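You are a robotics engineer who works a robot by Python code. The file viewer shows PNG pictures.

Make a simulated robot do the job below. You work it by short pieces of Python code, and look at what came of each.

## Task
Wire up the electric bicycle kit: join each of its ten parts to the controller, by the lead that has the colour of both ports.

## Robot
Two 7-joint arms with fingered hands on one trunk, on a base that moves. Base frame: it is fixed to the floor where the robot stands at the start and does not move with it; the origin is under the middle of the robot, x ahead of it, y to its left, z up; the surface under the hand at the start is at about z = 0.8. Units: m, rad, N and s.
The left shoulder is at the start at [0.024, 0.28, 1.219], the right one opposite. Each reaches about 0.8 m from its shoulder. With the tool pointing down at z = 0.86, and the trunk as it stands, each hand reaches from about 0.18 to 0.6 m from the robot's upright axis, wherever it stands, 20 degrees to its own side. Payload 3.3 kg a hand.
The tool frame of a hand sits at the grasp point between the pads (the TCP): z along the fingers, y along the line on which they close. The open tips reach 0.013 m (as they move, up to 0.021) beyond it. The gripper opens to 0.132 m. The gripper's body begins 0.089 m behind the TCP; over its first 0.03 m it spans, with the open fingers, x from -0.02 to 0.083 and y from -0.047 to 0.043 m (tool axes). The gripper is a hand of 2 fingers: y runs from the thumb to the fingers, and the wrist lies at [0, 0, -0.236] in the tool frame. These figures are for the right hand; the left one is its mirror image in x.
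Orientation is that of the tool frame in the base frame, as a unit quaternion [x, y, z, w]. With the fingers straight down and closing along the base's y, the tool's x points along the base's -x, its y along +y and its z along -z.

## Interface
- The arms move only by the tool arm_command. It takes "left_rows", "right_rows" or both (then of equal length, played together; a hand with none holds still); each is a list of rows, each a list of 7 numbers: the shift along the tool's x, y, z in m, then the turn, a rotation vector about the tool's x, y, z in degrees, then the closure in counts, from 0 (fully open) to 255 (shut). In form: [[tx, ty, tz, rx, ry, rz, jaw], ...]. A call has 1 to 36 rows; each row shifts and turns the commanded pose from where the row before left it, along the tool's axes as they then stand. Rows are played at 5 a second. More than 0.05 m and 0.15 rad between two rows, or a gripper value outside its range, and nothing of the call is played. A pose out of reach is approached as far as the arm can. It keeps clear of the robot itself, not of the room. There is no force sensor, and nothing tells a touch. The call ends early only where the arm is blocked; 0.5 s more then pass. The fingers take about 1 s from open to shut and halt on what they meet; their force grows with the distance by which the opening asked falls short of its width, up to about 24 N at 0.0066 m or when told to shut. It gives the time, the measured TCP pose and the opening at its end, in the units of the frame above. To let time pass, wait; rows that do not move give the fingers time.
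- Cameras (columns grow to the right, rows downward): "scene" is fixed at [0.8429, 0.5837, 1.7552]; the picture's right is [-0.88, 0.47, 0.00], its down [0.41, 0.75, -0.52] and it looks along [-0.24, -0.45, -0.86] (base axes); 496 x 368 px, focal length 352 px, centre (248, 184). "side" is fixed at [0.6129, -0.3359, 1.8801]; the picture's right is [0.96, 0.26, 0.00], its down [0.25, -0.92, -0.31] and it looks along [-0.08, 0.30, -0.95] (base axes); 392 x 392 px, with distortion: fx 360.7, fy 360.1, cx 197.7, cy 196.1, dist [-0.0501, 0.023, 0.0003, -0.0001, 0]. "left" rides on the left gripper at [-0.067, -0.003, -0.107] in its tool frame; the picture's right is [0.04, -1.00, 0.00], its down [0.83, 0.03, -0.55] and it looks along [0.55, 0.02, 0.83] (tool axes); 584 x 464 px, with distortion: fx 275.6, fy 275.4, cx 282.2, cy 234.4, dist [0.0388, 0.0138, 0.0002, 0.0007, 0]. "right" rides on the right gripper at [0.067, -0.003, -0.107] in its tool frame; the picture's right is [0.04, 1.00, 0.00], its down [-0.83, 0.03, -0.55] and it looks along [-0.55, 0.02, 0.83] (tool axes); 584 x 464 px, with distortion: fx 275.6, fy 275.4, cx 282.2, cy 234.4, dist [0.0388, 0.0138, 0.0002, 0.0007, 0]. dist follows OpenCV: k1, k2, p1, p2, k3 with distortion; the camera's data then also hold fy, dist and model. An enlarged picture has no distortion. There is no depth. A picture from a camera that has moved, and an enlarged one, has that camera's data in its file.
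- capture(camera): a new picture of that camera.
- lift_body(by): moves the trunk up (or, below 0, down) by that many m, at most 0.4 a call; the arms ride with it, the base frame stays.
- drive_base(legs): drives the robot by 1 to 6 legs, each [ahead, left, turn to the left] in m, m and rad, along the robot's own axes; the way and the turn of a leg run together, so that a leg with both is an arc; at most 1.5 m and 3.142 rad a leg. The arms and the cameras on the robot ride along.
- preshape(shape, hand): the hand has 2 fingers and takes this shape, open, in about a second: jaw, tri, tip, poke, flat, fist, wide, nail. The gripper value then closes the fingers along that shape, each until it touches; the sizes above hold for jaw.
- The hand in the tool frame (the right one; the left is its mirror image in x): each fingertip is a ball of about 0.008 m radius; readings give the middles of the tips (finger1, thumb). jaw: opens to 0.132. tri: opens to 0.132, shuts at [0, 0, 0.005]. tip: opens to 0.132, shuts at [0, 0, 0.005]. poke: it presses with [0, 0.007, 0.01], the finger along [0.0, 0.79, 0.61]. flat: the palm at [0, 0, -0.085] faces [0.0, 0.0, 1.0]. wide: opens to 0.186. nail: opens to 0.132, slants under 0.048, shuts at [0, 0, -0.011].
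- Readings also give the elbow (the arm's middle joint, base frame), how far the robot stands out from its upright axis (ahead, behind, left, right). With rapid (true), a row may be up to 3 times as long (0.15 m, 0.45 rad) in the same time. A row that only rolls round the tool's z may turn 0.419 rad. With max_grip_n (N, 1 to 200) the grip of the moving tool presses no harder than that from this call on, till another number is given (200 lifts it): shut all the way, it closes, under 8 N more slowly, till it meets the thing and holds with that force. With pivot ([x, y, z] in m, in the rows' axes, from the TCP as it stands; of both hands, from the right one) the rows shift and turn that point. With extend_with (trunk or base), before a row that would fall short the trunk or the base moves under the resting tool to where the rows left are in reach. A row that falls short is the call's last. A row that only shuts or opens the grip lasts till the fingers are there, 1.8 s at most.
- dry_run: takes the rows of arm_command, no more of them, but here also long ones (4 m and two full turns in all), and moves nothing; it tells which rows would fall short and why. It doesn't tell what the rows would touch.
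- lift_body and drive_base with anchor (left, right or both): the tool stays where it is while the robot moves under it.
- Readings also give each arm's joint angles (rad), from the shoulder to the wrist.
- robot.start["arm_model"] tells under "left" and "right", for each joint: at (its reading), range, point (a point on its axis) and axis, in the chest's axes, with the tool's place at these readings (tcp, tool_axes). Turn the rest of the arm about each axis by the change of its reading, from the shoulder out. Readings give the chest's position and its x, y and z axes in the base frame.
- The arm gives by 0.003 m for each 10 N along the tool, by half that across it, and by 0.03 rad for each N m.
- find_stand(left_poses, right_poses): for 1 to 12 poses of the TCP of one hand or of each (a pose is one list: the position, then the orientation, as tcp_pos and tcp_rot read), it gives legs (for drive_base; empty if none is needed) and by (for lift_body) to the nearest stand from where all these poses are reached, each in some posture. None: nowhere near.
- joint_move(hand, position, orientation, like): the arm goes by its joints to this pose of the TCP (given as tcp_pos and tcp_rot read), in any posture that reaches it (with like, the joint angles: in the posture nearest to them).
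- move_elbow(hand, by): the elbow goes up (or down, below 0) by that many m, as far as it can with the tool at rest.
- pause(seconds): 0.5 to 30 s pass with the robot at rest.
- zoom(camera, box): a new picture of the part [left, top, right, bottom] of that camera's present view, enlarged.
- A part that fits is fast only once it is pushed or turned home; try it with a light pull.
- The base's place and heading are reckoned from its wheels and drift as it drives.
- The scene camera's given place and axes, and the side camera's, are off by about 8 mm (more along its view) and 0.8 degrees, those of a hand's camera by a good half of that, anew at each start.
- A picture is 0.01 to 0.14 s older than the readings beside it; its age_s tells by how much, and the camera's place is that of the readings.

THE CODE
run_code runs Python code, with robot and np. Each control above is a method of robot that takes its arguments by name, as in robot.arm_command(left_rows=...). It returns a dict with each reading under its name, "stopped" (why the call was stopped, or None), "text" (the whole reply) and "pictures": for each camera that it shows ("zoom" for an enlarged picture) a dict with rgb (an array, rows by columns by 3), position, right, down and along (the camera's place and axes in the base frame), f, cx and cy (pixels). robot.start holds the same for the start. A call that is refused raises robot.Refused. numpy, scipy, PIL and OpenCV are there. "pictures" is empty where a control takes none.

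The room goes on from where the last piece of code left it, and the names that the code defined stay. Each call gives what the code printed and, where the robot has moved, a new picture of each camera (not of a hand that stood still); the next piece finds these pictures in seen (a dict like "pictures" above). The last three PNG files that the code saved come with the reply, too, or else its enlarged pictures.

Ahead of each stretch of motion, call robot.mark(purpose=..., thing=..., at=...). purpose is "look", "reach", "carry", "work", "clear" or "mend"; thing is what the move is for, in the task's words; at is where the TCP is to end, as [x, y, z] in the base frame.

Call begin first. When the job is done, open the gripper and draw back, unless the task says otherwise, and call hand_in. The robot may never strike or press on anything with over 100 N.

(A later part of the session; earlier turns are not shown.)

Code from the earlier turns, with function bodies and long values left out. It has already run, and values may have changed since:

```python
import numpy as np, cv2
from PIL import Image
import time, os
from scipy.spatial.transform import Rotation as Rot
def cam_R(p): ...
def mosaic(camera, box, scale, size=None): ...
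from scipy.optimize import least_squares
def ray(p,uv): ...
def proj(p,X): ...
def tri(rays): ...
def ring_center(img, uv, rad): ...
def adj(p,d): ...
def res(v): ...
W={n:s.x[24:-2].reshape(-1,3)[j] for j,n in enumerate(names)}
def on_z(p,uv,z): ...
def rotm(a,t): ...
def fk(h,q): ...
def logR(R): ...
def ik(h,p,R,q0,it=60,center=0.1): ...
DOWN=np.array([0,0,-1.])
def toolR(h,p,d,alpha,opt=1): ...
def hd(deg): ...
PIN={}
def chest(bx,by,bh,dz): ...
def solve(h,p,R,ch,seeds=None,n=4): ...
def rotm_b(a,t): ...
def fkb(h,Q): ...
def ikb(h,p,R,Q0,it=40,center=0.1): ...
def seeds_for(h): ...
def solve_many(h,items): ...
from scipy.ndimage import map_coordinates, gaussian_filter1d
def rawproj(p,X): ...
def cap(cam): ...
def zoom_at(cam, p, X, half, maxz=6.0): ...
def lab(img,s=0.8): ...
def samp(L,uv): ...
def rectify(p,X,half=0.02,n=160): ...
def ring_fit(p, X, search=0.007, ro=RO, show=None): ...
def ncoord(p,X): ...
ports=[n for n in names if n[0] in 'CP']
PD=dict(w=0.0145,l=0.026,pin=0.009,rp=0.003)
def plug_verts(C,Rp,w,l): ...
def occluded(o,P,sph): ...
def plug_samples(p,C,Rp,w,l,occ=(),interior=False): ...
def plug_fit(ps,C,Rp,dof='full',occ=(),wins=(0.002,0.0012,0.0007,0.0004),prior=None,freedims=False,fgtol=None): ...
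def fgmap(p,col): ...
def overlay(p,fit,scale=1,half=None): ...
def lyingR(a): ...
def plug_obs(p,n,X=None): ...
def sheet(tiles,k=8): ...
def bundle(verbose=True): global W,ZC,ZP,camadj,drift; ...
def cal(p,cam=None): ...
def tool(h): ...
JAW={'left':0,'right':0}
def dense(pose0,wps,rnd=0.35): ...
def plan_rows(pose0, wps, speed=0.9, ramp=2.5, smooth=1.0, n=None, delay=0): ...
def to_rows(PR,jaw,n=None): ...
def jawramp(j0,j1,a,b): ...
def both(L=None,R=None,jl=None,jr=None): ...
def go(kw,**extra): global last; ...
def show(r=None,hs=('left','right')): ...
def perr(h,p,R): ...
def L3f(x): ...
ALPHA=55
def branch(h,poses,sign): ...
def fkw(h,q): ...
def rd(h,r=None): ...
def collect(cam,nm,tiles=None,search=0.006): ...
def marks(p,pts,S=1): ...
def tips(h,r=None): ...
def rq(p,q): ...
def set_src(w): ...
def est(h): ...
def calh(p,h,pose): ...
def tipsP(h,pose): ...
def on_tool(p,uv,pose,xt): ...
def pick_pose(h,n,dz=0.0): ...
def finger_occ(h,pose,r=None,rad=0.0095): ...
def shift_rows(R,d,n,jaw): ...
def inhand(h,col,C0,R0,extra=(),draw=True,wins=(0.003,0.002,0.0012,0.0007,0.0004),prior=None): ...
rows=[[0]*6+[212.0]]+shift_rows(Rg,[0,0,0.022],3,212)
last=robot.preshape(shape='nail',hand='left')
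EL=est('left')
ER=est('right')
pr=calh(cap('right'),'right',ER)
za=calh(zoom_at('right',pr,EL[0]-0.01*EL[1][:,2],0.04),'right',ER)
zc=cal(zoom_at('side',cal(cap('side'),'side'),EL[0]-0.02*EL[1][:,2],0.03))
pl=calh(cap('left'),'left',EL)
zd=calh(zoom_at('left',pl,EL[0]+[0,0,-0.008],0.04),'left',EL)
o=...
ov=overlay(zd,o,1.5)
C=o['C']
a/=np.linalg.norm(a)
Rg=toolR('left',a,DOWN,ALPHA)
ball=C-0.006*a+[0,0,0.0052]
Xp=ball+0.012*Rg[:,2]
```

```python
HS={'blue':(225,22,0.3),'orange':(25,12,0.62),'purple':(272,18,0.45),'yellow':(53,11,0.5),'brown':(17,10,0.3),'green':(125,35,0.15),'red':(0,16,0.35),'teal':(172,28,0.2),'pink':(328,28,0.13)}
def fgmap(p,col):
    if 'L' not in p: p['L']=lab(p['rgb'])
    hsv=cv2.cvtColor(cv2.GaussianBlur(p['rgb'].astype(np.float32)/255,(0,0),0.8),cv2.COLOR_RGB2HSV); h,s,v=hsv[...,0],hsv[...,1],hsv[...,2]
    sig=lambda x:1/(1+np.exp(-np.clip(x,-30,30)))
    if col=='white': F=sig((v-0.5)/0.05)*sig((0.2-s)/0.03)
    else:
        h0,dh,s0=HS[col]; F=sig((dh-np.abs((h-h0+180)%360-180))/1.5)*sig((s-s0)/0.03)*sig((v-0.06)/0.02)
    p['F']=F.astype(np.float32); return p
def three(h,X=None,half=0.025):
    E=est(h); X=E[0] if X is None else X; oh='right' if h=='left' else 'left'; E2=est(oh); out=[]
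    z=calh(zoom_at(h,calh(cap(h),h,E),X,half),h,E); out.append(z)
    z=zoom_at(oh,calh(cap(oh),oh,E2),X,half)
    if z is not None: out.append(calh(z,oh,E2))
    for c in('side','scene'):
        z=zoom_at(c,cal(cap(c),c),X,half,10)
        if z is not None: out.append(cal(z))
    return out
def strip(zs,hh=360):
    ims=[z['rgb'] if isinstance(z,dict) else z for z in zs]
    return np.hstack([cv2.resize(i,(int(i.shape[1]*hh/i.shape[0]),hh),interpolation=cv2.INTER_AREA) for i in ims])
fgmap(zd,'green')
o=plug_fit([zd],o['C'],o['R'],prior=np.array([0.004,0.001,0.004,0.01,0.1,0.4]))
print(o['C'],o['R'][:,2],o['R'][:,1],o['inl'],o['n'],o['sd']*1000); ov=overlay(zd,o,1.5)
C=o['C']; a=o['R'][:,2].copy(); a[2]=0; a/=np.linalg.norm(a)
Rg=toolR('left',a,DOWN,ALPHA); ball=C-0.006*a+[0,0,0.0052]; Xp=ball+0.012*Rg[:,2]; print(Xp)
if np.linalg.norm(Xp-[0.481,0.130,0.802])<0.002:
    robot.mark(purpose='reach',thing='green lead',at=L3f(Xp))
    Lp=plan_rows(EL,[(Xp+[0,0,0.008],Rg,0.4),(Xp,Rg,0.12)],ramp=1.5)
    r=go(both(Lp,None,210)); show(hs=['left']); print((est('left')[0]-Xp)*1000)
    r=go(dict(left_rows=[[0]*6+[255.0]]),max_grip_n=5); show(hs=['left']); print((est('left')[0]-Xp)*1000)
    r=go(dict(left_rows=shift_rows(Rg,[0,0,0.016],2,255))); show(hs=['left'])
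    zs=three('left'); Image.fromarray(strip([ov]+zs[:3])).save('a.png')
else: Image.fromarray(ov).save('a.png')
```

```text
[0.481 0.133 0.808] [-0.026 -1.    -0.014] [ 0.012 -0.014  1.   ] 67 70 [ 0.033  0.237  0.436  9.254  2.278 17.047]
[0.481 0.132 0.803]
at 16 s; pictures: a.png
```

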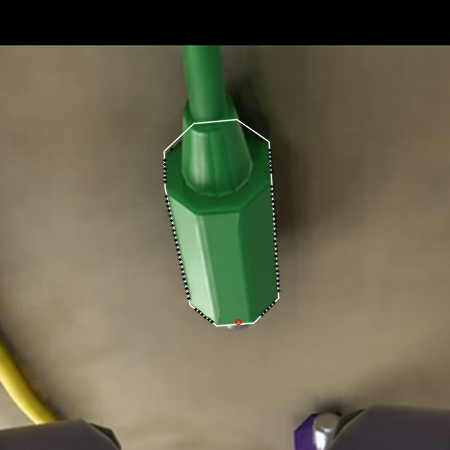

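```python
Xp=np.array([0.481,0.130,0.8020])
robot.mark(purpose='reach',thing='green lead',at=L3f(Xp))
Lp=plan_rows(EL,[(Xp+[0,0,0.008],Rg,0.4),(Xp,Rg,0.12)],ramp=1.5)
r=go(both(Lp,None,210)); show(hs=['left']); print((est('left')[0]-Xp)*1000)
r=go(dict(left_rows=[[0]*6+[255.0]]),max_grip_n=5); show(hs=['left']); print((est('left')[0]-Xp)*1000)
robot.mark(purpose='carry',thing='green lead',at=[0.6,0.06,1.19])
r=go(dict(left_rows=shift_rows(Rg,[0,0,0.016],2,255))); show(hs=['left'])
zs=three('left'); Image.fromarray(strip(zs[:3],460)).save('a.png')
```

```text
left [0.4814, 0.1301, 0.803] w 0.023 tips [[-0.0003, 0.0192, -0.011], [-0.0003, -0.02, -0.0109]] q [1.241, 0.756, -2.072, 2.248, -0.41, -0.469, -0.485] elb [0.5264, 0.4936, 1.1294]
t 17.3
[ 1.005 -0.187  0.677]
left [0.4813, 0.1301, 0.8035] w 0.0078 tips [[0.0007, 0.0107, -0.0112], [0.0002, -0.0125, -0.0113]] q [1.243, 0.756, -2.072, 2.25, -0.41, -0.469, -0.485] elb [0.5277, 0.4935, 1.1315]
t 18.7
[ 0.88  -0.198  1.162]
left [0.4823, 0.1315, 0.819] w 0.0068 tips [[0.0007, 0.0107, -0.0112], [0.0002, -0.0125, -0.0113]] q [1.286, 0.764, -2.059, 2.297, -0.456, -0.471, -0.426] elb [0.5301, 0.4899, 1.1388]
t 19.6
at 20 s; pictures: scene, left, side, a.png
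```

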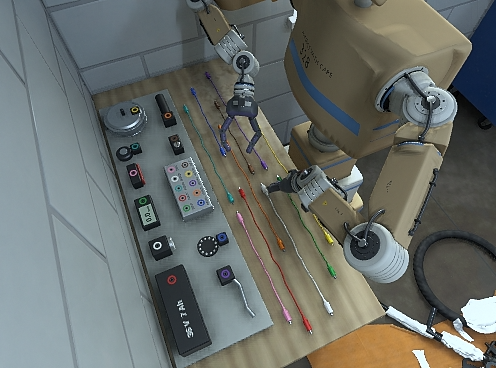

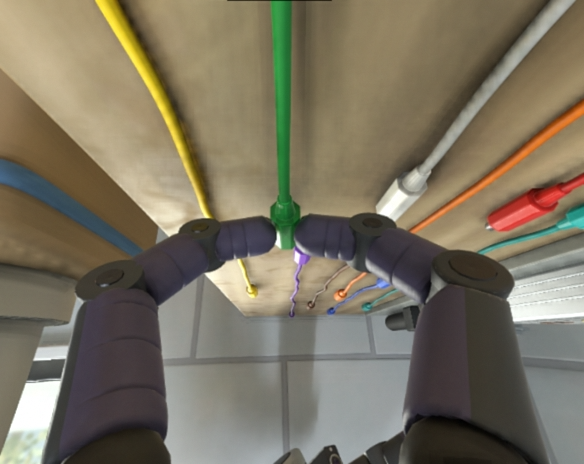

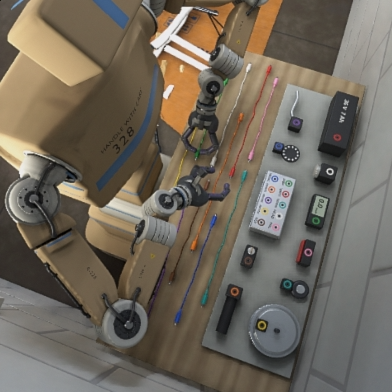

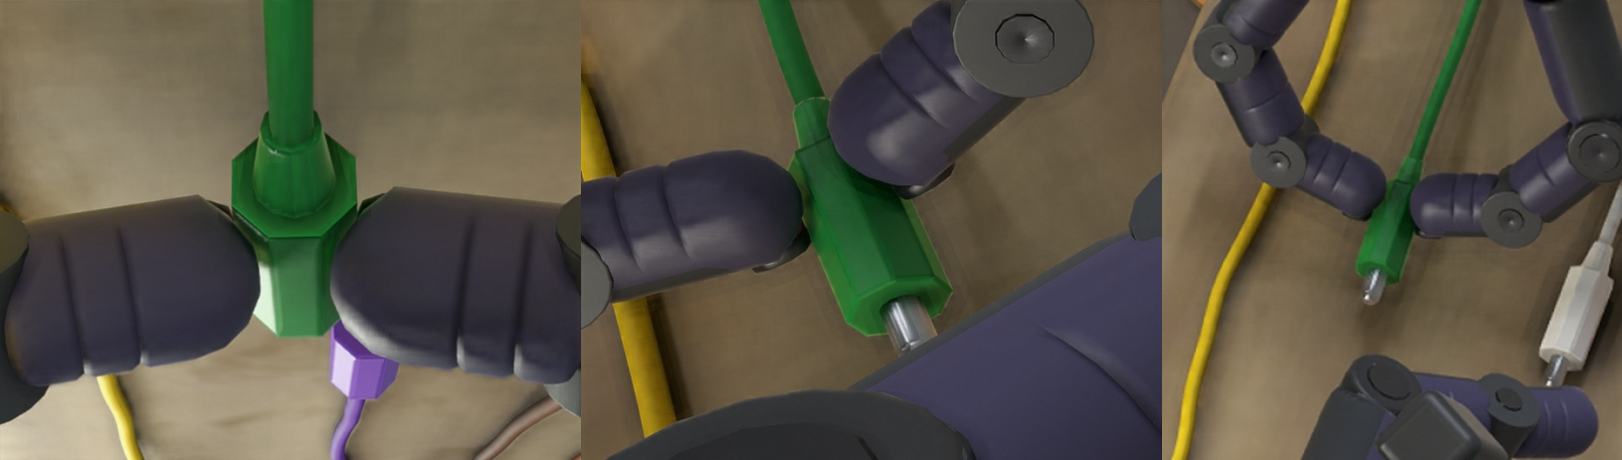

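```python
def finger_occ(h,pose,r=None,rad=0.0092):
    r=r or last; t=np.array(r[h+'_fingertips']); x,R=pose; out=[]
    J=(([0,0.0215,-0.009],[0,0.043,-0.035]),([0,-0.0235,-0.009],[0,-0.047,-0.033])) if r[h+'_shape']=='nail' else (([0,0.0145,-0.0185],[0,0.028,-0.05]),([0,-0.012,-0.0225],[0,-0.033,-0.05]))
    for tip,(j1,j2) in zip(t,J):
        pts=[tip+np.array(j1)*s for s in np.linspace(0,1,6)]+[tip+np.array(j1)+(np.array(j2)-j1)*s for s in np.linspace(0.2,1,5)]
        out+=[(x+R@p,rad if k<4 else 0.013,False) for k,p in enumerate(pts)]
    return out
EL=est('left')
C0=Rg.T@(np.array([0.481,0.130,0.8063])-[0.4813,0.1301,0.8032]); R0=Rg.T@lyingR(a)
oa=inhand('left','green',C0,R0); print(C0*1000)
r=go(dict(left_rows=[[0]*6+[255.0]]*2),max_grip_n=20); show(hs=['left'])
ob=inhand('left','green',oa['Ct'],oa['Rt'])
zs=three('left')
Image.fromarray(strip([overlay(oa['z'],oa,2),overlay(ob['z'],ob,2),zs[1]],500)).save('a.png')
```

```text
left plug in tool mm [-0.17 -0.63 -2.48] alpha 57.9 out -0.1 roll 0.8 24 27 sd [ 0.07  0.21  0.45  8.41  5.87 23.95]
[ 1.866  0.297 -2.478]
left [0.4822, 0.1314, 0.819] w 0.0061 tips [[0.0007, 0.0107, -0.0112], [0.0005, -0.013, -0.011]] q [1.286, 0.764, -2.058, 2.297, -0.456, -0.471, -0.426] elb [0.5301, 0.4899, 1.1388]
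t 20.1
left plug in tool mm [-0.22 -0.67 -2.6 ] alpha 57.9 out 0.3 roll -0.6 23 29 sd [ 0.07  0.25  0.46  8.65  5.2  24.6 ]
at 20 s; pictures: scene, side, a.png
```

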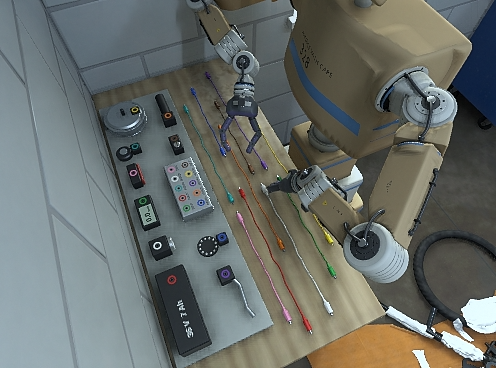

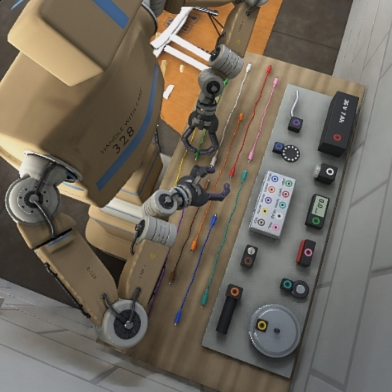

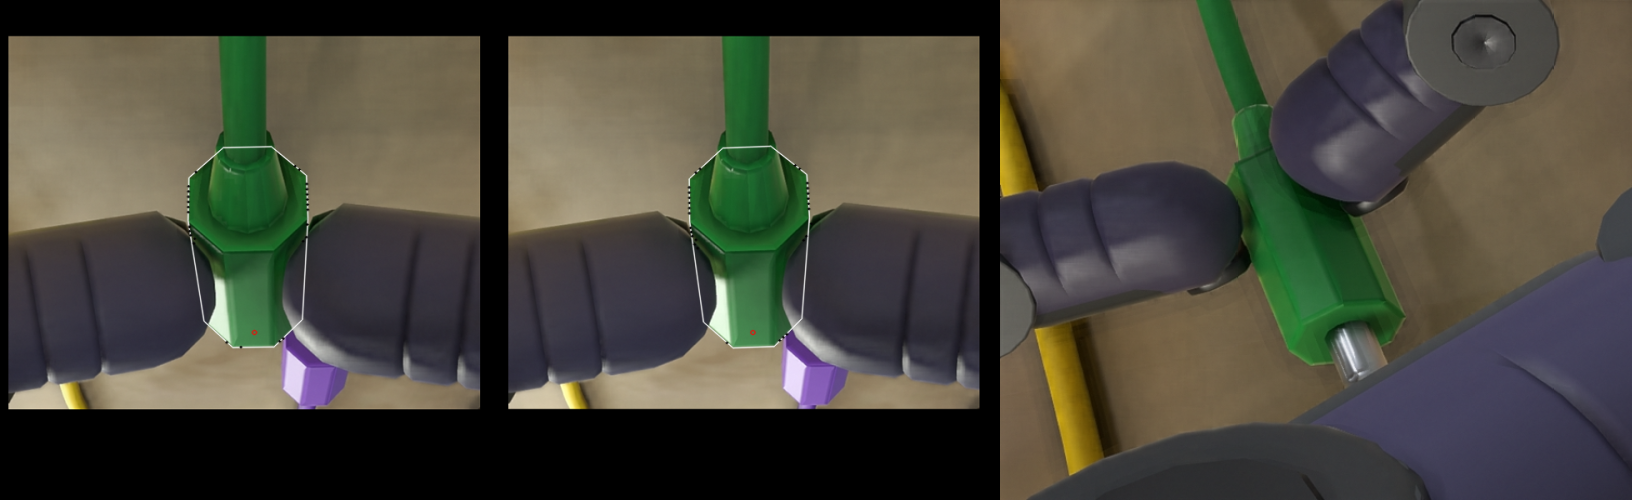

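```python
Xh=np.array([0.615,0.05,1.16])
Lp=plan_rows(est('left'),[(np.array([0.485,0.125,0.98]),Rg,0.8),(np.array([0.51,0.10,1.09]),Rg,0.45),(Xh,Rg,0.35)],ramp=5)
kw=both(Lp,None,255); print(len(kw['left_rows'])); d=robot.dry_run(**kw); print(d['text'])
if 'every row is in reach' in d['text']:
    r=go(kw); show()
```

```text
24
left hand would fall short: row 6, 7, 8, 9 (row 6: joint 3, 4 at its end (1 is at the shoulder); short by 0.031 m and 0.0 rad; another posture of the arm reaches the last pose; with extend_with the robot looks for a place from which the rows are in reach)
left fingertips at the last pose, as now bent (base frame): [[0.604, 0.057, 1.169], [0.628, 0.056, 1.169]]
at 20 s; pictures: scene, side
```

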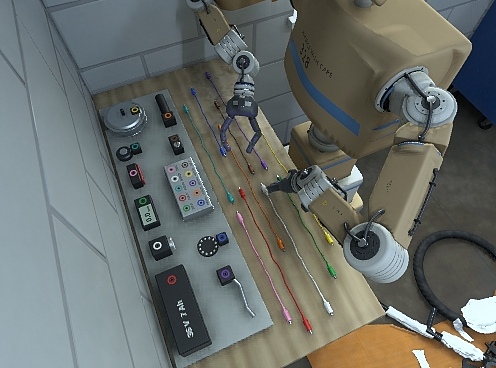

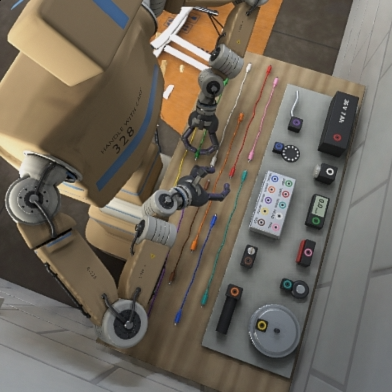

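```python
def try_go(kw,**extra):
    d=robot.dry_run(**kw)
    if 'every row is in reach' in d['text']: return go(kw,**extra)
    print('NOT RUN',d['text'].split('fingertips')[0]); return None
for wp in ([0.515,0.115,0.96],[0.53,0.115,0.96],[0.545,0.115,0.96]):
    Lp=plan_rows(est('left'),[(np.array([0.487,0.13,0.86]),Rg,0.8),(np.array(wp),Rg,0.8),(np.array([wp[0]+0.035,0.09,1.08]),Rg,0.45),(Xh,Rg,0.35)],ramp=5)
    kw=both(Lp,None,255); r=try_go(kw)
    if r: show(); print(wp); break
```

```text
left [0.6155, 0.0485, 1.1601] w 0.0054 tips [[0.0007, 0.0107, -0.0112], [-0.0006, -0.0113, -0.0107]] q [2.225, 0.48, -1.679, 1.854, -0.873, 0.576, 0.239] elb [0.5291, 0.4214, 1.379]
right [0.5719, 0.0247, 0.9259] w 0.0443 tips [[-0.0001, 0.0307, 0.006], [0.0003, -0.0304, 0.0041]] q [1.141, 0.639, -1.712, 2.325, -0.297, -0.806, 2.951] elb [0.4586, -0.3959, 1.1053]
t 25.0
[0.515, 0.115, 0.96]
at 25 s; pictures: scene, left, side
```

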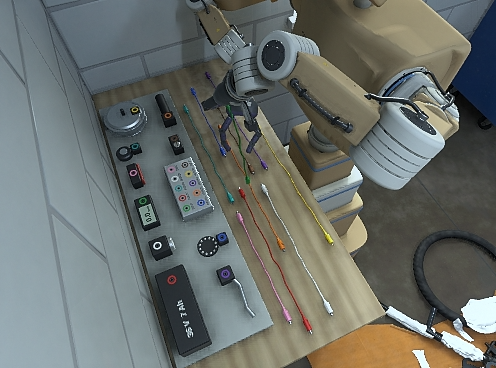

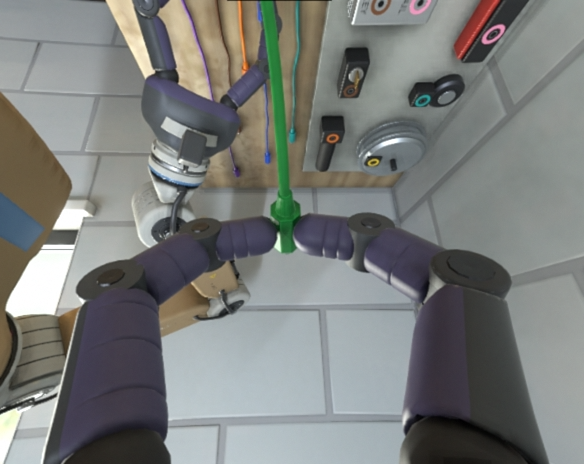

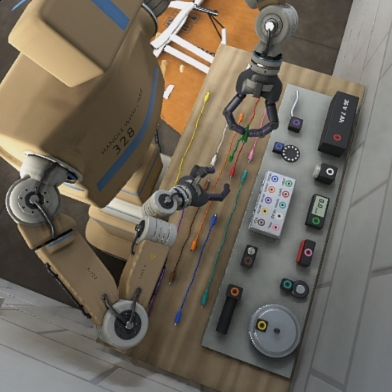

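```python
ER=est('right'); pr=calh(cap('right'),'right',ER)
Xg=np.array([0.62,0.11,0.9])
zs=[pr,cal(zoom_at('scene',cal(cap('scene'),'scene'),Xg+[0,0,0.1],0.15)),cal(zoom_at('side',cal(cap('side'),'side'),Xg+[0,0,0.1],0.15))]
Image.fromarray(strip(zs,464)).save('a.png')
ob=inhand('left','green',ob['Ct'],ob['Rt']); Image.fromarray(overlay(ob['z'],ob,2)).save('b.png')
```

```text
left plug in tool mm [ 0.22 -0.61 -2.77] alpha 65.5 out 0.5 roll -1.3 26 29 sd [ 0.05  0.23  0.45  9.07  4.41 22.62]
at 28 s; pictures: a.png, b.png
```

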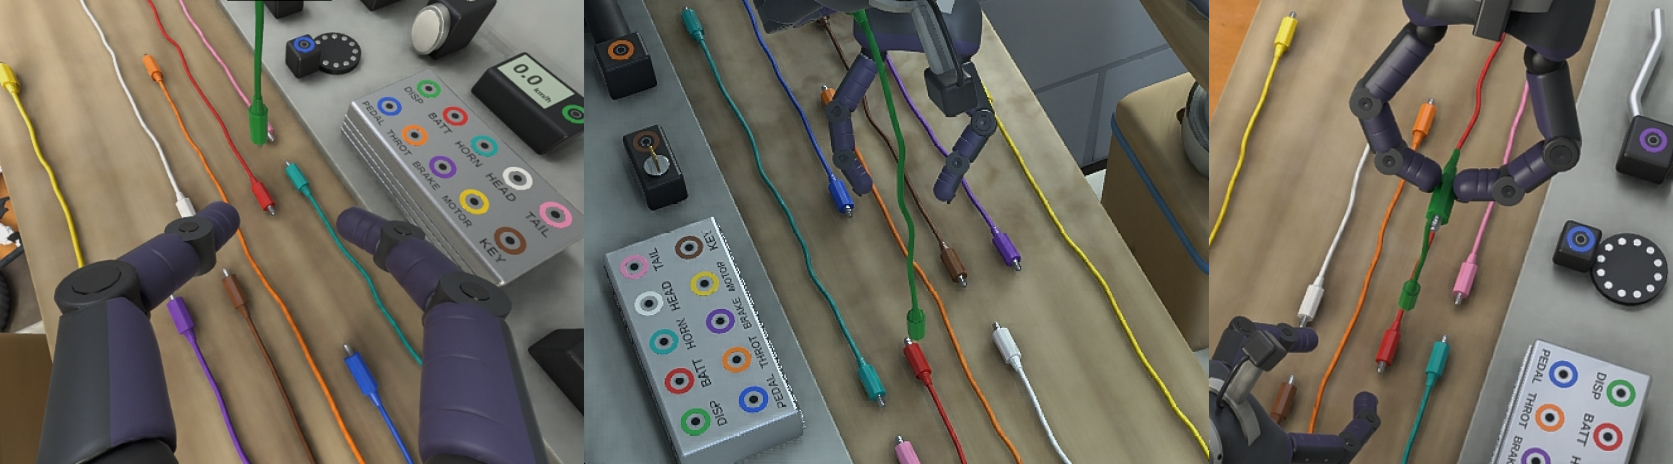

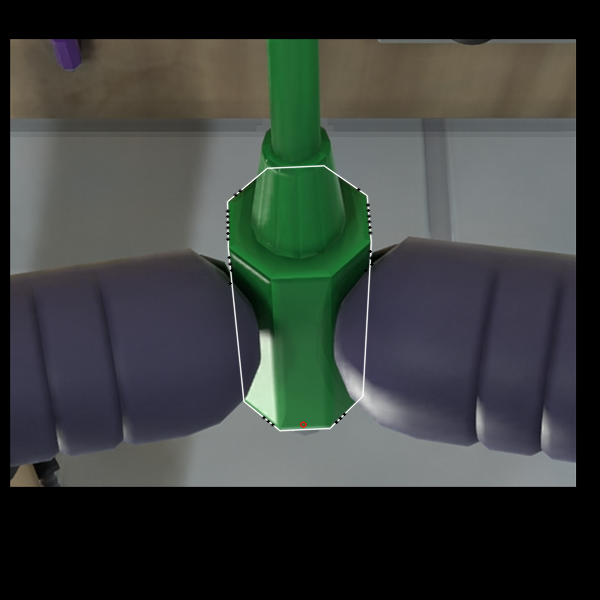

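```python
def plug_samples(p,C,Rp,w,l,occ=(),interior=False):
    V=plug_verts(C,Rp,w,l); o=np.array(p['position']); a=Rp[:,2]
    an=np.radians(45*(np.arange(8)+1)); Nf=np.stack([np.cos(an),np.sin(an),np.zeros(8)],-1)@Rp.T
    vis=((o-V[:8])*Nf).sum(1)>0; vf=(o-V[0])@a>0; vr=(o-V[8])@(-a)>0
    E=[]
    for k in range(8):
        k1=(k+1)%8
        if vis[k]!=vis[k-1]: E+=[(k,k+8,t,0) for t in np.linspace(0.06,0.94,18)]
        elif interior and vis[k]: E+=[(k,k+8,t,1) for t in np.linspace(0.1,0.9,6)]
        if vis[k]!=vf: E+=[(k,k1,t,0) for t in np.linspace(0.15,0.85,8)]
        if vis[k]!=vr: E+=[(k+8,k1+8,t,0) for t in np.linspace(0.15,0.85,8)]
        elif interior and vr: E+=[(k+8,k1+8,t,1) for t in np.linspace(0.15,0.85,6)]
    E=np.array(E); i,j,t=E[:,0].astype(int),E[:,1].astype(int),E[:,2]
    P=V[i]*(1-t[:,None])+V[j]*t[:,None]
    sph=[(C-a*(l/2+s),0.0048-s*0.13,True) for s in np.arange(0.003,0.012,0.002)]+[(C-a*(l/2+s),0.003,True) for s in np.arange(0.012,0.03,0.002)]+list(occ)
    if vf: sph+=[(C+a*(l/2+s),0.0032,True) for s in(0.001,0.003,0.005,0.0075)]
    ok=~occluded(o,P,sph)
    return i[ok],j[ok],t[ok],E[ok,3]
def plug_fit(ps,C,Rp,occ=(),wins=(0.002,0.0012,0.0007,0.0004),prior=None,freedims=False,interior=True,shift=None):
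    # shift: sigma (m) of a free image offset for every view but the first
    C0=np.array(C,float); Rp0=np.array(Rp); nv_=len(ps)
    if prior is None: prior=np.array([0.01,0.01,0.01,0.3,0.3,0.3])
    v=np.zeros(8+(3*(nv_-1) if shift else 0))
    def pose(v): return C0+Rp0@v[:3],Rp0@Rot.from_rotvec(v[3:6]).as_matrix(),PD['w']+v[6],PD['l']+v[7]
    def dv(v,k): return v[5+3*k:8+3*k] if shift and k else 0
    for win in wins:
        C,Rp,w,l=pose(v); data=[]
        for kk,p in enumerate(ps):
            if 'L' not in p: p['L']=lab(p['rgb'])
            sc=p['f']/((C-p['position'])@cam_R(p)[:,2])
            i,j,t,ty=plug_samples(p,C,Rp,w,l,occ,interior and win<0.001 and sc>5000)
            if len(i)==0: continue
            uv=proj(p,plug_verts(C+dv(v,kk),Rp,w,l)); U=uv[i]*(1-t[:,None])+uv[j]*t[:,None]; T=uv[j]-uv[i]; Ln=np.linalg.norm(T,axis=1); T/=Ln[:,None]+1e-9
            Nn=np.stack([T[:,1],-T[:,0]],-1); Nn*=np.sign(((U-uv.mean(0))*Nn).sum(1)+1e-9)[:,None]
            wp=max(win*sc,1.5); s=np.arange(-np.ceil(wp)-4,np.ceil(wp)+4.01,0.5); PP=U[:,None]+Nn[:,None]*s[None,:,None]
            prof=samp(p['L'],PP)
            pf=map_coordinates(p['F'],[PP[...,1],PP[...,0]],order=1,mode='nearest')
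            gate=np.clip(np.roll(pf,6,1)-np.roll(pf,-6,1),0,1)
            if win<0.0005: gate=np.maximum(gate,0.15*np.roll(pf,6,1))
            gate[ty==1]=1
            g=np.linalg.norm(gaussian_filter1d(prof*[0.6,1,1],1.0,axis=1,order=1),axis=2)*2
            gs=g*gate; gs[:,np.abs(s)>wp]=0; k=gs.argmax(1); ar=np.arange(len(k))
            ww=np.stack([g[ar,np.clip(k+d,0,len(s)-1)]**2 for d in range(-3,4)],1); off=s[k]+0.5*(ww*np.arange(-3,4)).sum(1)/(ww.sum(1)+1e-9)
            g2=g**2*(np.abs(s)<=wp); off=np.where(ty==1,(g2*s).sum(1)/(g2.sum(1)+1e-9),off)
            H,Wd=p['rgb'].shape[:2]
            ok=(gs[ar,k]>0.7)&(Ln>3)&(U[:,0]>2)&(U[:,0]<Wd-3)&(U[:,1]>2)&(U[:,1]<H-3)
            data.append((p,i[ok],j[ok],t[ok],(U+Nn*off[:,None])[ok],Nn[ok],max(0.35,sc*0.00006)*np.where(ty[ok]==1,2.0,1.0),kk))
        def f(v):
            C,Rp,w,l=pose(v); V=plug_verts(C,Rp,w,l); out=[]
            for p,i,j,t,U,Nn,sg,kk in data:
                out.append(((proj(p,V[i]*(1-t[:,None])+V[j]*t[:,None]+dv(v,kk))-U)*Nn).sum(1)/sg)
            return np.concatenate(out)
        fs=max(1.0,win/0.0004)
        def ff(v):
            r=f(v); r=np.sign(r)*fs*np.sqrt(np.log1p((r/fs)**2))
            return np.r_[r/2.0,v[:6]/prior,v[6:8]/(0.002 if freedims else 1e-6),v[8:]/(shift or 1)]
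        o=least_squares(ff,v,x_scale=np.r_[[1e-3]*3,[0.05]*3,[1e-4]*2,[1e-3]*(len(v)-8)]); v=o.x
    C,Rp,w,l=pose(v); r=f(v); cov=np.linalg.inv(o.jac.T@o.jac)
    return dict(C=C,R=Rp,w=w,l=l,n=len(r),inl=int((np.abs(r)<2).sum()),sd=np.sqrt(np.diag(cov))[:6],data=data,shift=v[8:],cost=o.cost)
def overlay(p,fit,scale=1,half=None):
    im=p['rgb'].copy(); dsh=0
    for d in fit.get('data',[]):
        if d[0] is p and len(fit.get('shift',[])) and d[-1]: dsh=fit['shift'][3*d[-1]-3:3*d[-1]]
    V=plug_verts(fit['C']+dsh,fit['R'],fit['w'],fit['l']); uv=proj(p,V)
    c=uv.mean(0); sc=p['f']/((fit['C']-p['position'])@cam_R(p)[:,2]); hp=(half or 0.022)*sc; S=scale*300/(2*hp)
    A=np.array([[S,0,150*scale-S*c[0]],[0,S,150*scale-S*c[1]]]); im=cv2.warpAffine(im,A,(int(300*scale),int(300*scale)),flags=cv2.INTER_CUBIC)
    tf=lambda u:tuple(np.round((A@np.r_[u,1])*16).astype(int).tolist())
    for u in uv: cv2.circle(im,tf(u),24,(0,255,255),-1,cv2.LINE_AA,4)
    for d in fit.get('data',[]):
        if d[0] is p:
            for u in d[4]: cv2.circle(im,tf(u),12,(255,255,255) if im.mean()<150 else (0,0,0),-1,cv2.LINE_AA,4)
    tip=proj(p,fit['C']+dsh+fit['R'][:,2]*(fit['l']/2+PD['pin'])); cv2.circle(im,tf(tip),40,(255,0,0),1,cv2.LINE_AA,4)
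    return im
X=tri([ray(zs[0],(259,122)),ray(zs[1],((916-584)*368/464,324*368/464)),ray(zs[2],((1409-1209)*392/464,296*392/464))]); print(X)
def vertR(h_): return np.array([np.cross(hd(h_+90),DOWN),hd(h_+90),DOWN]).T
for it in range(2):
    zz=[fgmap(z,'green') for z in [calh(zoom_at('right',pr,X,0.022),'right',ER)]+[cal(zoom_at(c,cal(cap(c),c),X,0.02)) for c in('scene','side')]]
    best=None
    for rl in(0,15,30):
        o=plug_fit(zz,X,vertR(55+rl),wins=(0.004,0.002,0.0012,0.0007,0.0004),shift=0.0007)
        if best is None or o['inl']>best['inl']: best=o
    o=best; print(o['C']*1000,o['R'][:,2],np.degrees(np.arctan2(o['R'][1,1],o['R'][0,1]))%45,o['inl'],o['n'],o['shift']*1000,robot.capture(camera='side')['text'])
    o1=plug_fit(zz[:1],o['C'],o['R']); print('single',o1['C']*1000,o1['R'][:,2],o1['inl'],o1['n'],o1['sd']*1000)
    time.sleep(0.3)
Image.fromarray(strip([overlay(z,o,1.5) for z in zz],450)).save('a.png')
```

```text
[0.611 0.115 0.885]
[610.631 114.012 884.673] [-0.027 -0.036 -0.999] 40.20583480210763 255 295 [-0.092  1.739 -0.678 -0.063  0.321  0.302] taken
single [609.286 111.749 887.49 ] [-0.013 -0.003 -1.   ] 118 125 [ 0.372  0.172  0.42   3.046  5.039 13.983]
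[610.623 113.996 884.699] [-0.026 -0.035 -0.999] 40.06296910531972 253 294 [-0.089  1.749 -0.684 -0.053  0.328  0.305] taken
single [609.304 111.779 887.448] [-0.013 -0.003 -1.   ] 118 125 [ 0.365  0.167  0.411  3.028  5.008 13.876]
at 28 s; pictures: a.png
```

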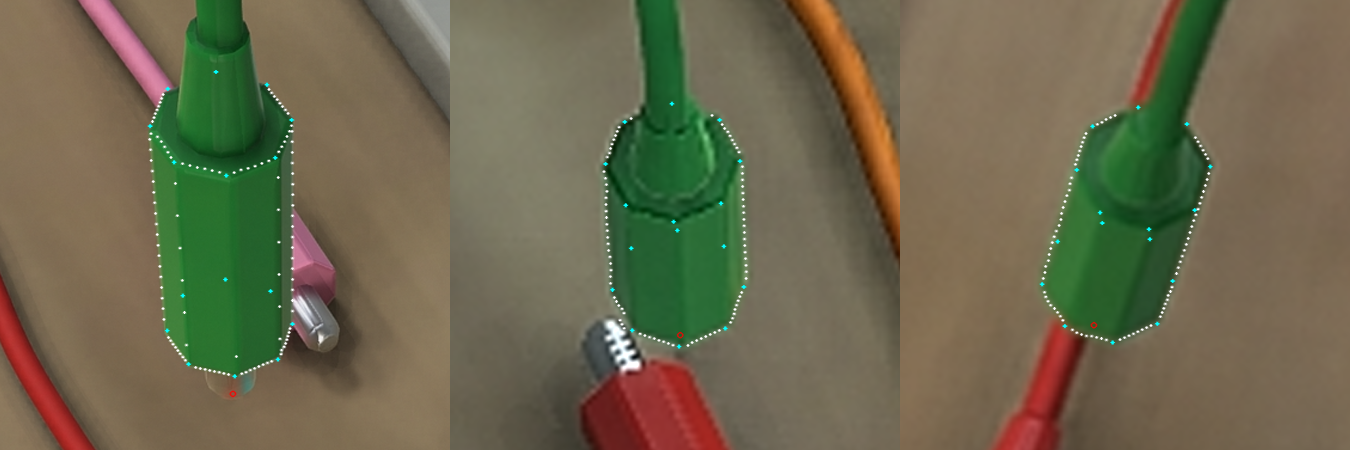

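```python
for sh in(0.0003,0.0007):
    of=plug_fit(zz,o['C'],o['R'],freedims=True,shift=sh); print(of['C']*1000,of['R'][:,2],of['w'],of['l'],of['inl'],of['n'],of['shift']*1000,of['cost'])
of=plug_fit(zz[1:],o['C'],o['R'],freedims=True); print('fixed only',of['C']*1000,of['R'][:,2],of['w'],of['l'],of['inl'],of['n'])
# right camera pose check against the rings
v=collect('right',ports)
for n in v['obs']:
    d=cam_R(pr)@np.r_[v['obs'][n],1]; t=(W[n]-pr['position'])@d/(d@d); print(n,(pr['position']+t*d-W[n])*1000,end=' ')
print()
for n in['B_red','A_teal','A_brown','B_pink','A_blue']:
    z=fgmap(calh(zoom_at('right',pr,W[n],0.022),'right',ER),n[2:])
    q=plug_fit([z],W[n],lyingR(PIN[n]),prior=np.array([0.002,0.0001,0.002,0.003,0.05,0.02]),freedims=True); print(n,(q['C']-W[n])*1000,round(q['w']*1000,2),round(q['l']*1000,2),q['inl'],q['n'])
```

```text
[611.04  114.855 883.619] [-0.029 -0.034 -0.999] 0.012353897430282357 0.025831815176542684 293 300 [-0.673  0.54  -0.105 -0.544  0.114  0.047] 15.1590197091449
[611.024 114.815 883.662] [-0.029 -0.034 -0.999] 0.012352545228429173 0.025816295610790945 294 300 [-0.664  0.612 -0.14  -0.543  0.149  0.037] 9.998784954584325
fixed only [610.417 115.293 883.201] [-0.024 -0.036 -0.999] 0.012398607767433295 0.025739405887304015 170 174
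C_blue [ 0.481 -0.45   0.243] C_orange [ 0.439 -0.457  0.277] C_purple [ 0.399 -0.437  0.321] C_yellow [ 0.365 -0.409  0.365] C_brown [ 0.335 -0.366  0.4  ] C_green [ 0.419 -0.461  0.28 ] C_red [ 0.377 -0.445  0.315] C_teal [ 0.357 -0.44   0.371] C_white [ 0.317 -0.427  0.4  ] C_pink [ 0.291 -0.346  0.429] P_blue [ 0.578 -0.36   0.133] 
B_red [ 0.589 -0.502 -0.   ] 12.29 25.91 85 90
A_teal [ 0.657 -0.344  0.   ] 12.39 25.99 124 124
A_brown [ 0.591 -0.115 -0.   ] 12.4 25.98 120 122
B_pink [ 0.739 -0.223  0.   ] 12.25 26.08 26 26
A_blue [ 0.601 -0.306  0.001] 12.37 26.04 91 91
at 28 s; pictures: 327_zoom.png, 328_zoom.png, 329_zoom.png
```

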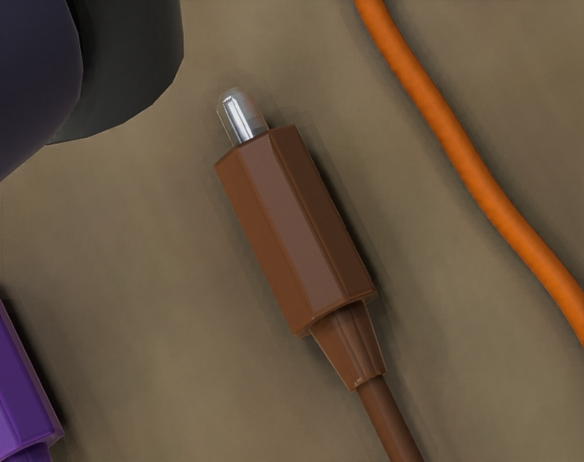

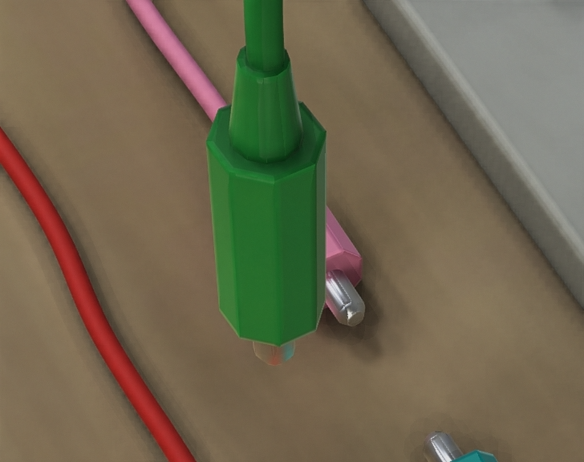

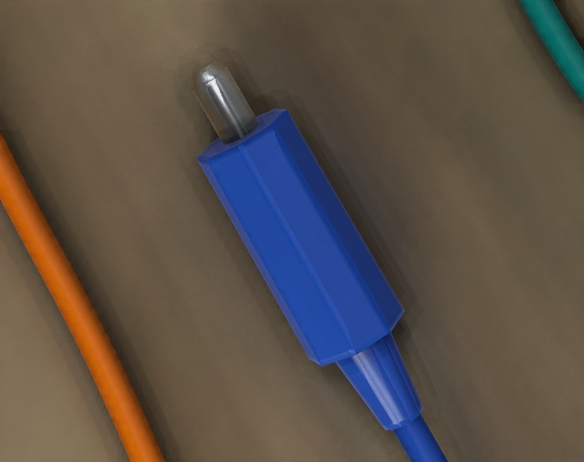

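```python
PD.update(w=0.01236,l=0.0259)
def air_pose(h,C,Rp,want,alpha=ALPHA,up=0.003,tipz=0.005):
    a=Rp[:,2]; best=None
    for k in range(8):
        d=Rp[:,0]*np.cos(k*np.pi/4)+Rp[:,1]*np.sin(k*np.pi/4)
        if best is None or d@hd(want)>best@hd(want): best=d
    R=toolR(h,a,best,alpha); return C-up*a-tipz*R[:,2],R,best
o1=plug_fit(zz,of['C'],of['R'],shift=0.0007); print(o1['C']*1000)
Xa,Ra,da=air_pose('right',o1['C'],o1['R'],45); print(Xa,np.degrees(np.arctan2(da[1],da[0])))
Rp_=plan_rows(ER,[(Xa-0.03*da+[0,0,0.008],Ra,0.6),(Xa,Ra,0.35)],ramp=2)
kw=both(None,Rp_,None,jawramp(170,205,0,3)); print(len(kw['right_rows']))
robot.mark(purpose='reach',thing='green lead',at=L3f(Xa))
r=try_go(kw)
if r:
    show()
    Ct=Ra.T@(o1['C']-Xa); oR=inhand('right','green',Ct,Ra.T@o1['R']); print('aim',Ct*1000)
    Image.fromarray(strip([overlay(oR['z'],oR,1.5),marks(oR['z'],tipsP('right',oR['E']))]+three('right')[2:],450)).save('a.png')
```

```text
[611.087 114.927 883.526]
[0.608 0.112 0.89 ] 43.97787163605683
7
left [0.6145, 0.05, 1.1589] w 0.0054 tips [[0.0007, 0.0107, -0.0112], [-0.0006, -0.0113, -0.0107]] q [2.225, 0.482, -1.679, 1.854, -0.873, 0.574, 0.237] elb [0.5291, 0.4214, 1.379]
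right [0.6091, 0.1135, 0.8897] w 0.0243 tips [[0.0001, 0.021, 0.0053], [-0.0001, -0.0209, 0.0051]] q [0.813, 0.234, -1.456, 1.981, -0.335, -1.086, 2.81] elb [0.4558, -0.2833, 1.0175]
t 29.4
right plug in tool mm [-1.1   2.53  9.44] alpha 54.3 out 1.1 roll -46.1 115 116 sd [ 0.07  0.1   0.26  2.52  2.39 10.82]
aim [-2.457 -0.     6.721]
at 29 s; pictures: scene, right, side, a.png
```

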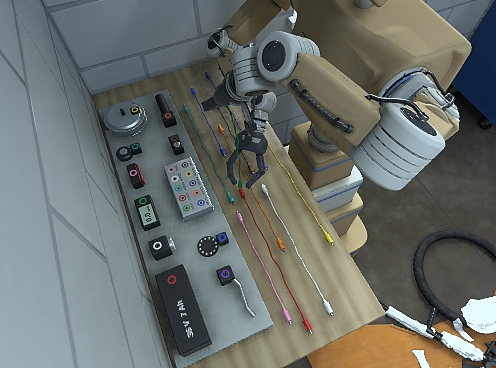

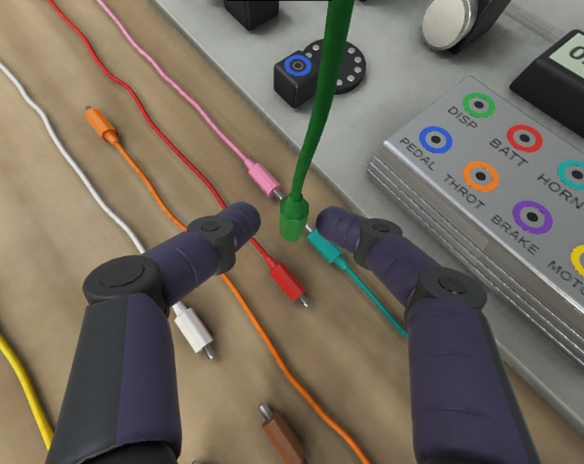

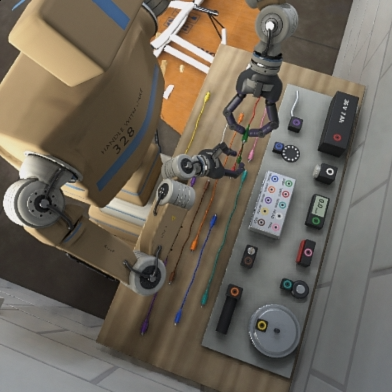

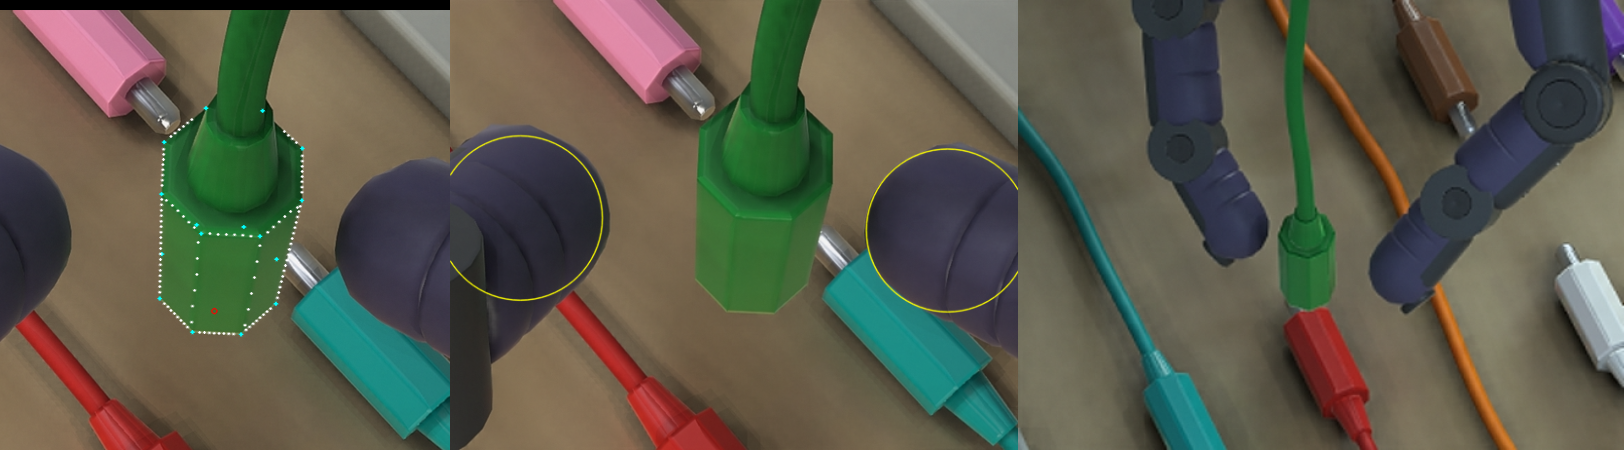

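```python
print(oR['C']*1000,oR['E'][0]*1000)
zz=[fgmap(cal(zoom_at(c,cal(cap(c),c),oR['C'],0.02)),'green') for c in('scene','side')]
of=plug_fit(zz,oR['C'],oR['R'],wins=(0.004,0.002,0.0012,0.0007,0.0004)); print(of['C']*1000,of['R'][:,2],of['inl'],of['n'])
def campose_rings(h,nm=None,E=None,quiet=False):
    # refine the tool pose so that the rings seen by the hand camera match the map
    E=E or est(h); p=calh(cap(h),h,E); ob={}
    for n in nm or ports:
        uv,d=rawproj(p,W[n])
        if not(0.05<d<0.5 and 15<uv[0]<569 and 15<uv[1]<449): continue
        z=calh(zoom_at(h,p,W[n],0.022),h,E); q=ring_fit(z,W[n],0.005)
        if q and q['n']>130 and abs(q['s']-1)<0.04 and q['rms']<0.09: ob[n]=ncoord(z,q['X'])
    if not ob: return E,ob
    def f(v):
        pp=calh(p0,h,(E[0]+v[:3],Rot.from_rotvec(v[3:]).as_matrix()@E[1]))
        return np.r_[np.concatenate([(ncoord(pp,W[n])-ob[n])/0.0005 for n in ob]),v[:3]/0.001,v[3:]/0.002]
    p0=cap(h); s=least_squares(f,np.zeros(6),x_scale=1e-3,loss='soft_l1'); v=s.x
    if not quiet: print('rings',len(ob),'shift',np.round(v*1000,2),'rms',round(float(np.sqrt((s.fun[:-6]**2).mean())),2))
    return (E[0]+v[:3],Rot.from_rotvec(v[3:]).as_matrix()@E[1]),ob
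E2,ob_=campose_rings('right'); print((E2[0]+E2[1]@oR['Ct'])*1000)
ob=inhand('left','green',ob['Ct'],ob['Rt'])
zs=three('right',half=0.03); Image.fromarray(strip([overlay(z,of,1.5) for z in zz]+[marks(z,tipsP('right',E2),2) for z in zs[-2:]],400)).save('a.png')
```

```text
[615.865 115.793 883.583] [609.206 112.842 890.193]
[614.886 115.843 882.928] [-0.02  -0.038 -0.999] 163 174
rings 6 shift [-0.97 -0.22 -0.03 -0.23  0.96  0.75] rms 0.15
[614.884 115.58  883.55 ]
left plug in tool mm [ 1.81 -0.58 -0.12] alpha 66.9 out 0.5 roll -1.1 67 68 sd [ 0.04  0.18  0.28  4.17  3.47 13.5 ]
at 29 s; pictures: a.png
```

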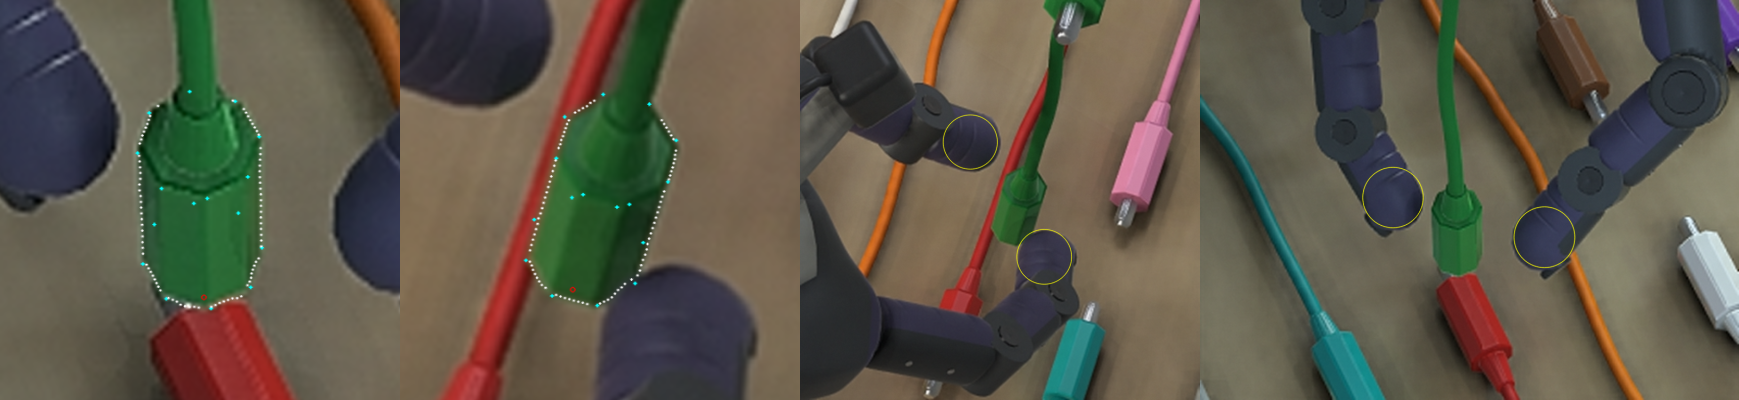

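```python
for k in range(3):
    last=robot.pause(seconds=0.5)
    oR=inhand('right','green',oR['Ct'],oR['Rt'],wins=(0.005,0.003,0.002,0.0012,0.0007,0.0004)); print(last['t'])
```

```text
right plug in tool mm [-1.16  2.46 10.03] alpha 54.5 out 1.4 roll -46.0 114 116 sd [ 0.07  0.09  0.27  2.79  2.71 11.73]
29.9
right plug in tool mm [-1.11  2.63 10.44] alpha 54.2 out 1.1 roll -46.3 111 116 sd [ 0.08  0.09  0.27  2.53  2.53 11.04]
30.5
right plug in tool mm [-1.11  2.66 10.44] alpha 54.2 out 1.2 roll -46.3 113 116 sd [ 0.07  0.09  0.26  2.5   2.48 10.73]
31.0
at 31 s; pictures: scene, side, 373_zoom.png, 377_zoom.png, 381_zoom.png
```

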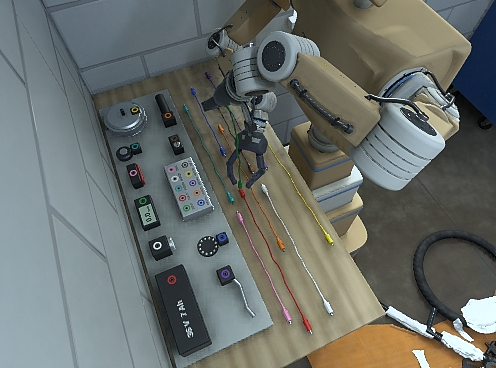

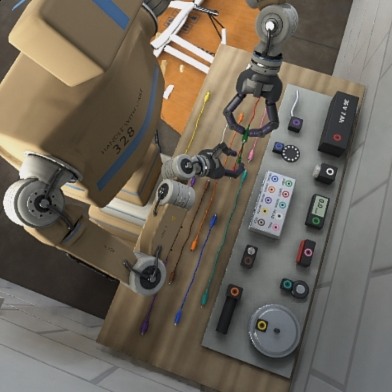

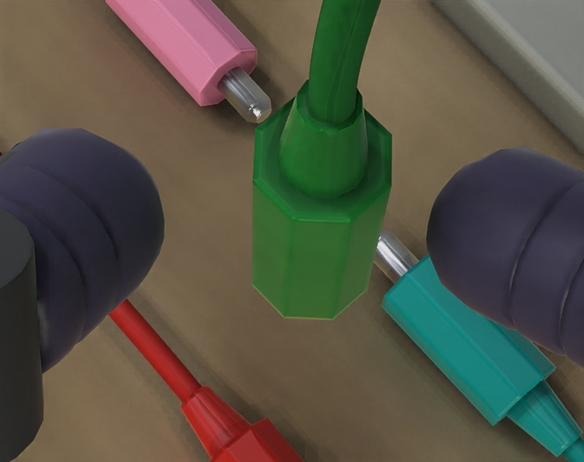

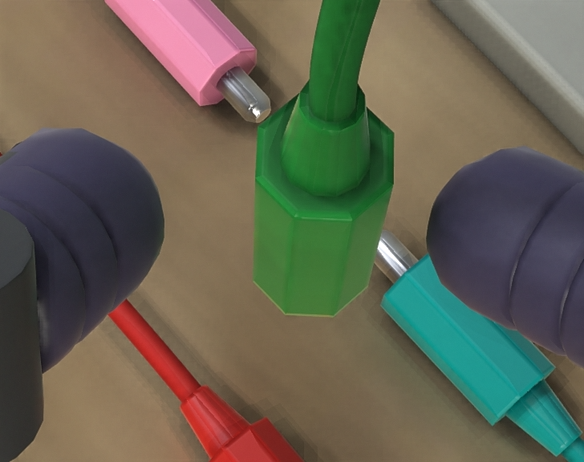

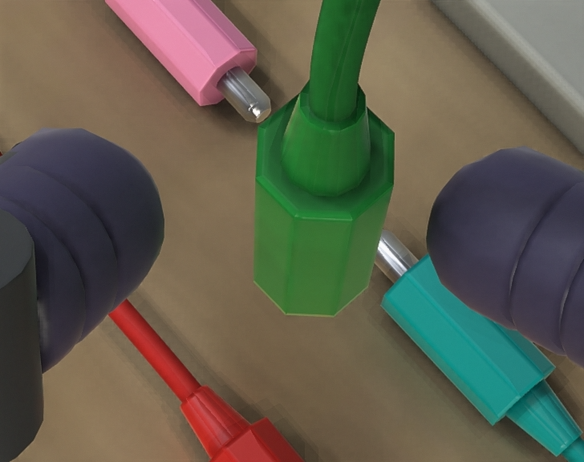

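```python
dlt=oR['Ct']-Ct
r=go(dict(right_rows=[[float(x) for x in dlt]+[0,0,0,205.0],[0]*6+[205.0],[0]*6+[255.0],[0]*6+[255.0]])); show(hs=['right'])
oR=inhand('right','green',Ct,oR['Rt'])
zs=three('right',half=0.025)
Image.fromarray(strip([overlay(oR['z'],oR,1.5)]+zs[-2:],400)).save('a.png')
```

```text
right [0.6139, 0.114, 0.8888] w 0.0098 tips [[-0.0001, 0.0125, 0.0041], [-0.0001, -0.0111, 0.0035]] q [0.789, 0.229, -1.422, 1.963, -0.337, -1.073, 2.773] elb [0.4512, -0.2854, 1.0144]
t 33.1
right plug in tool mm [-2.7   1.24  5.27] alpha 53.9 out -0.7 roll -44.4 90 95 sd [ 0.09  0.11  0.34  2.98  2.54 10.18]
at 33 s; pictures: scene, right, side, a.png
```

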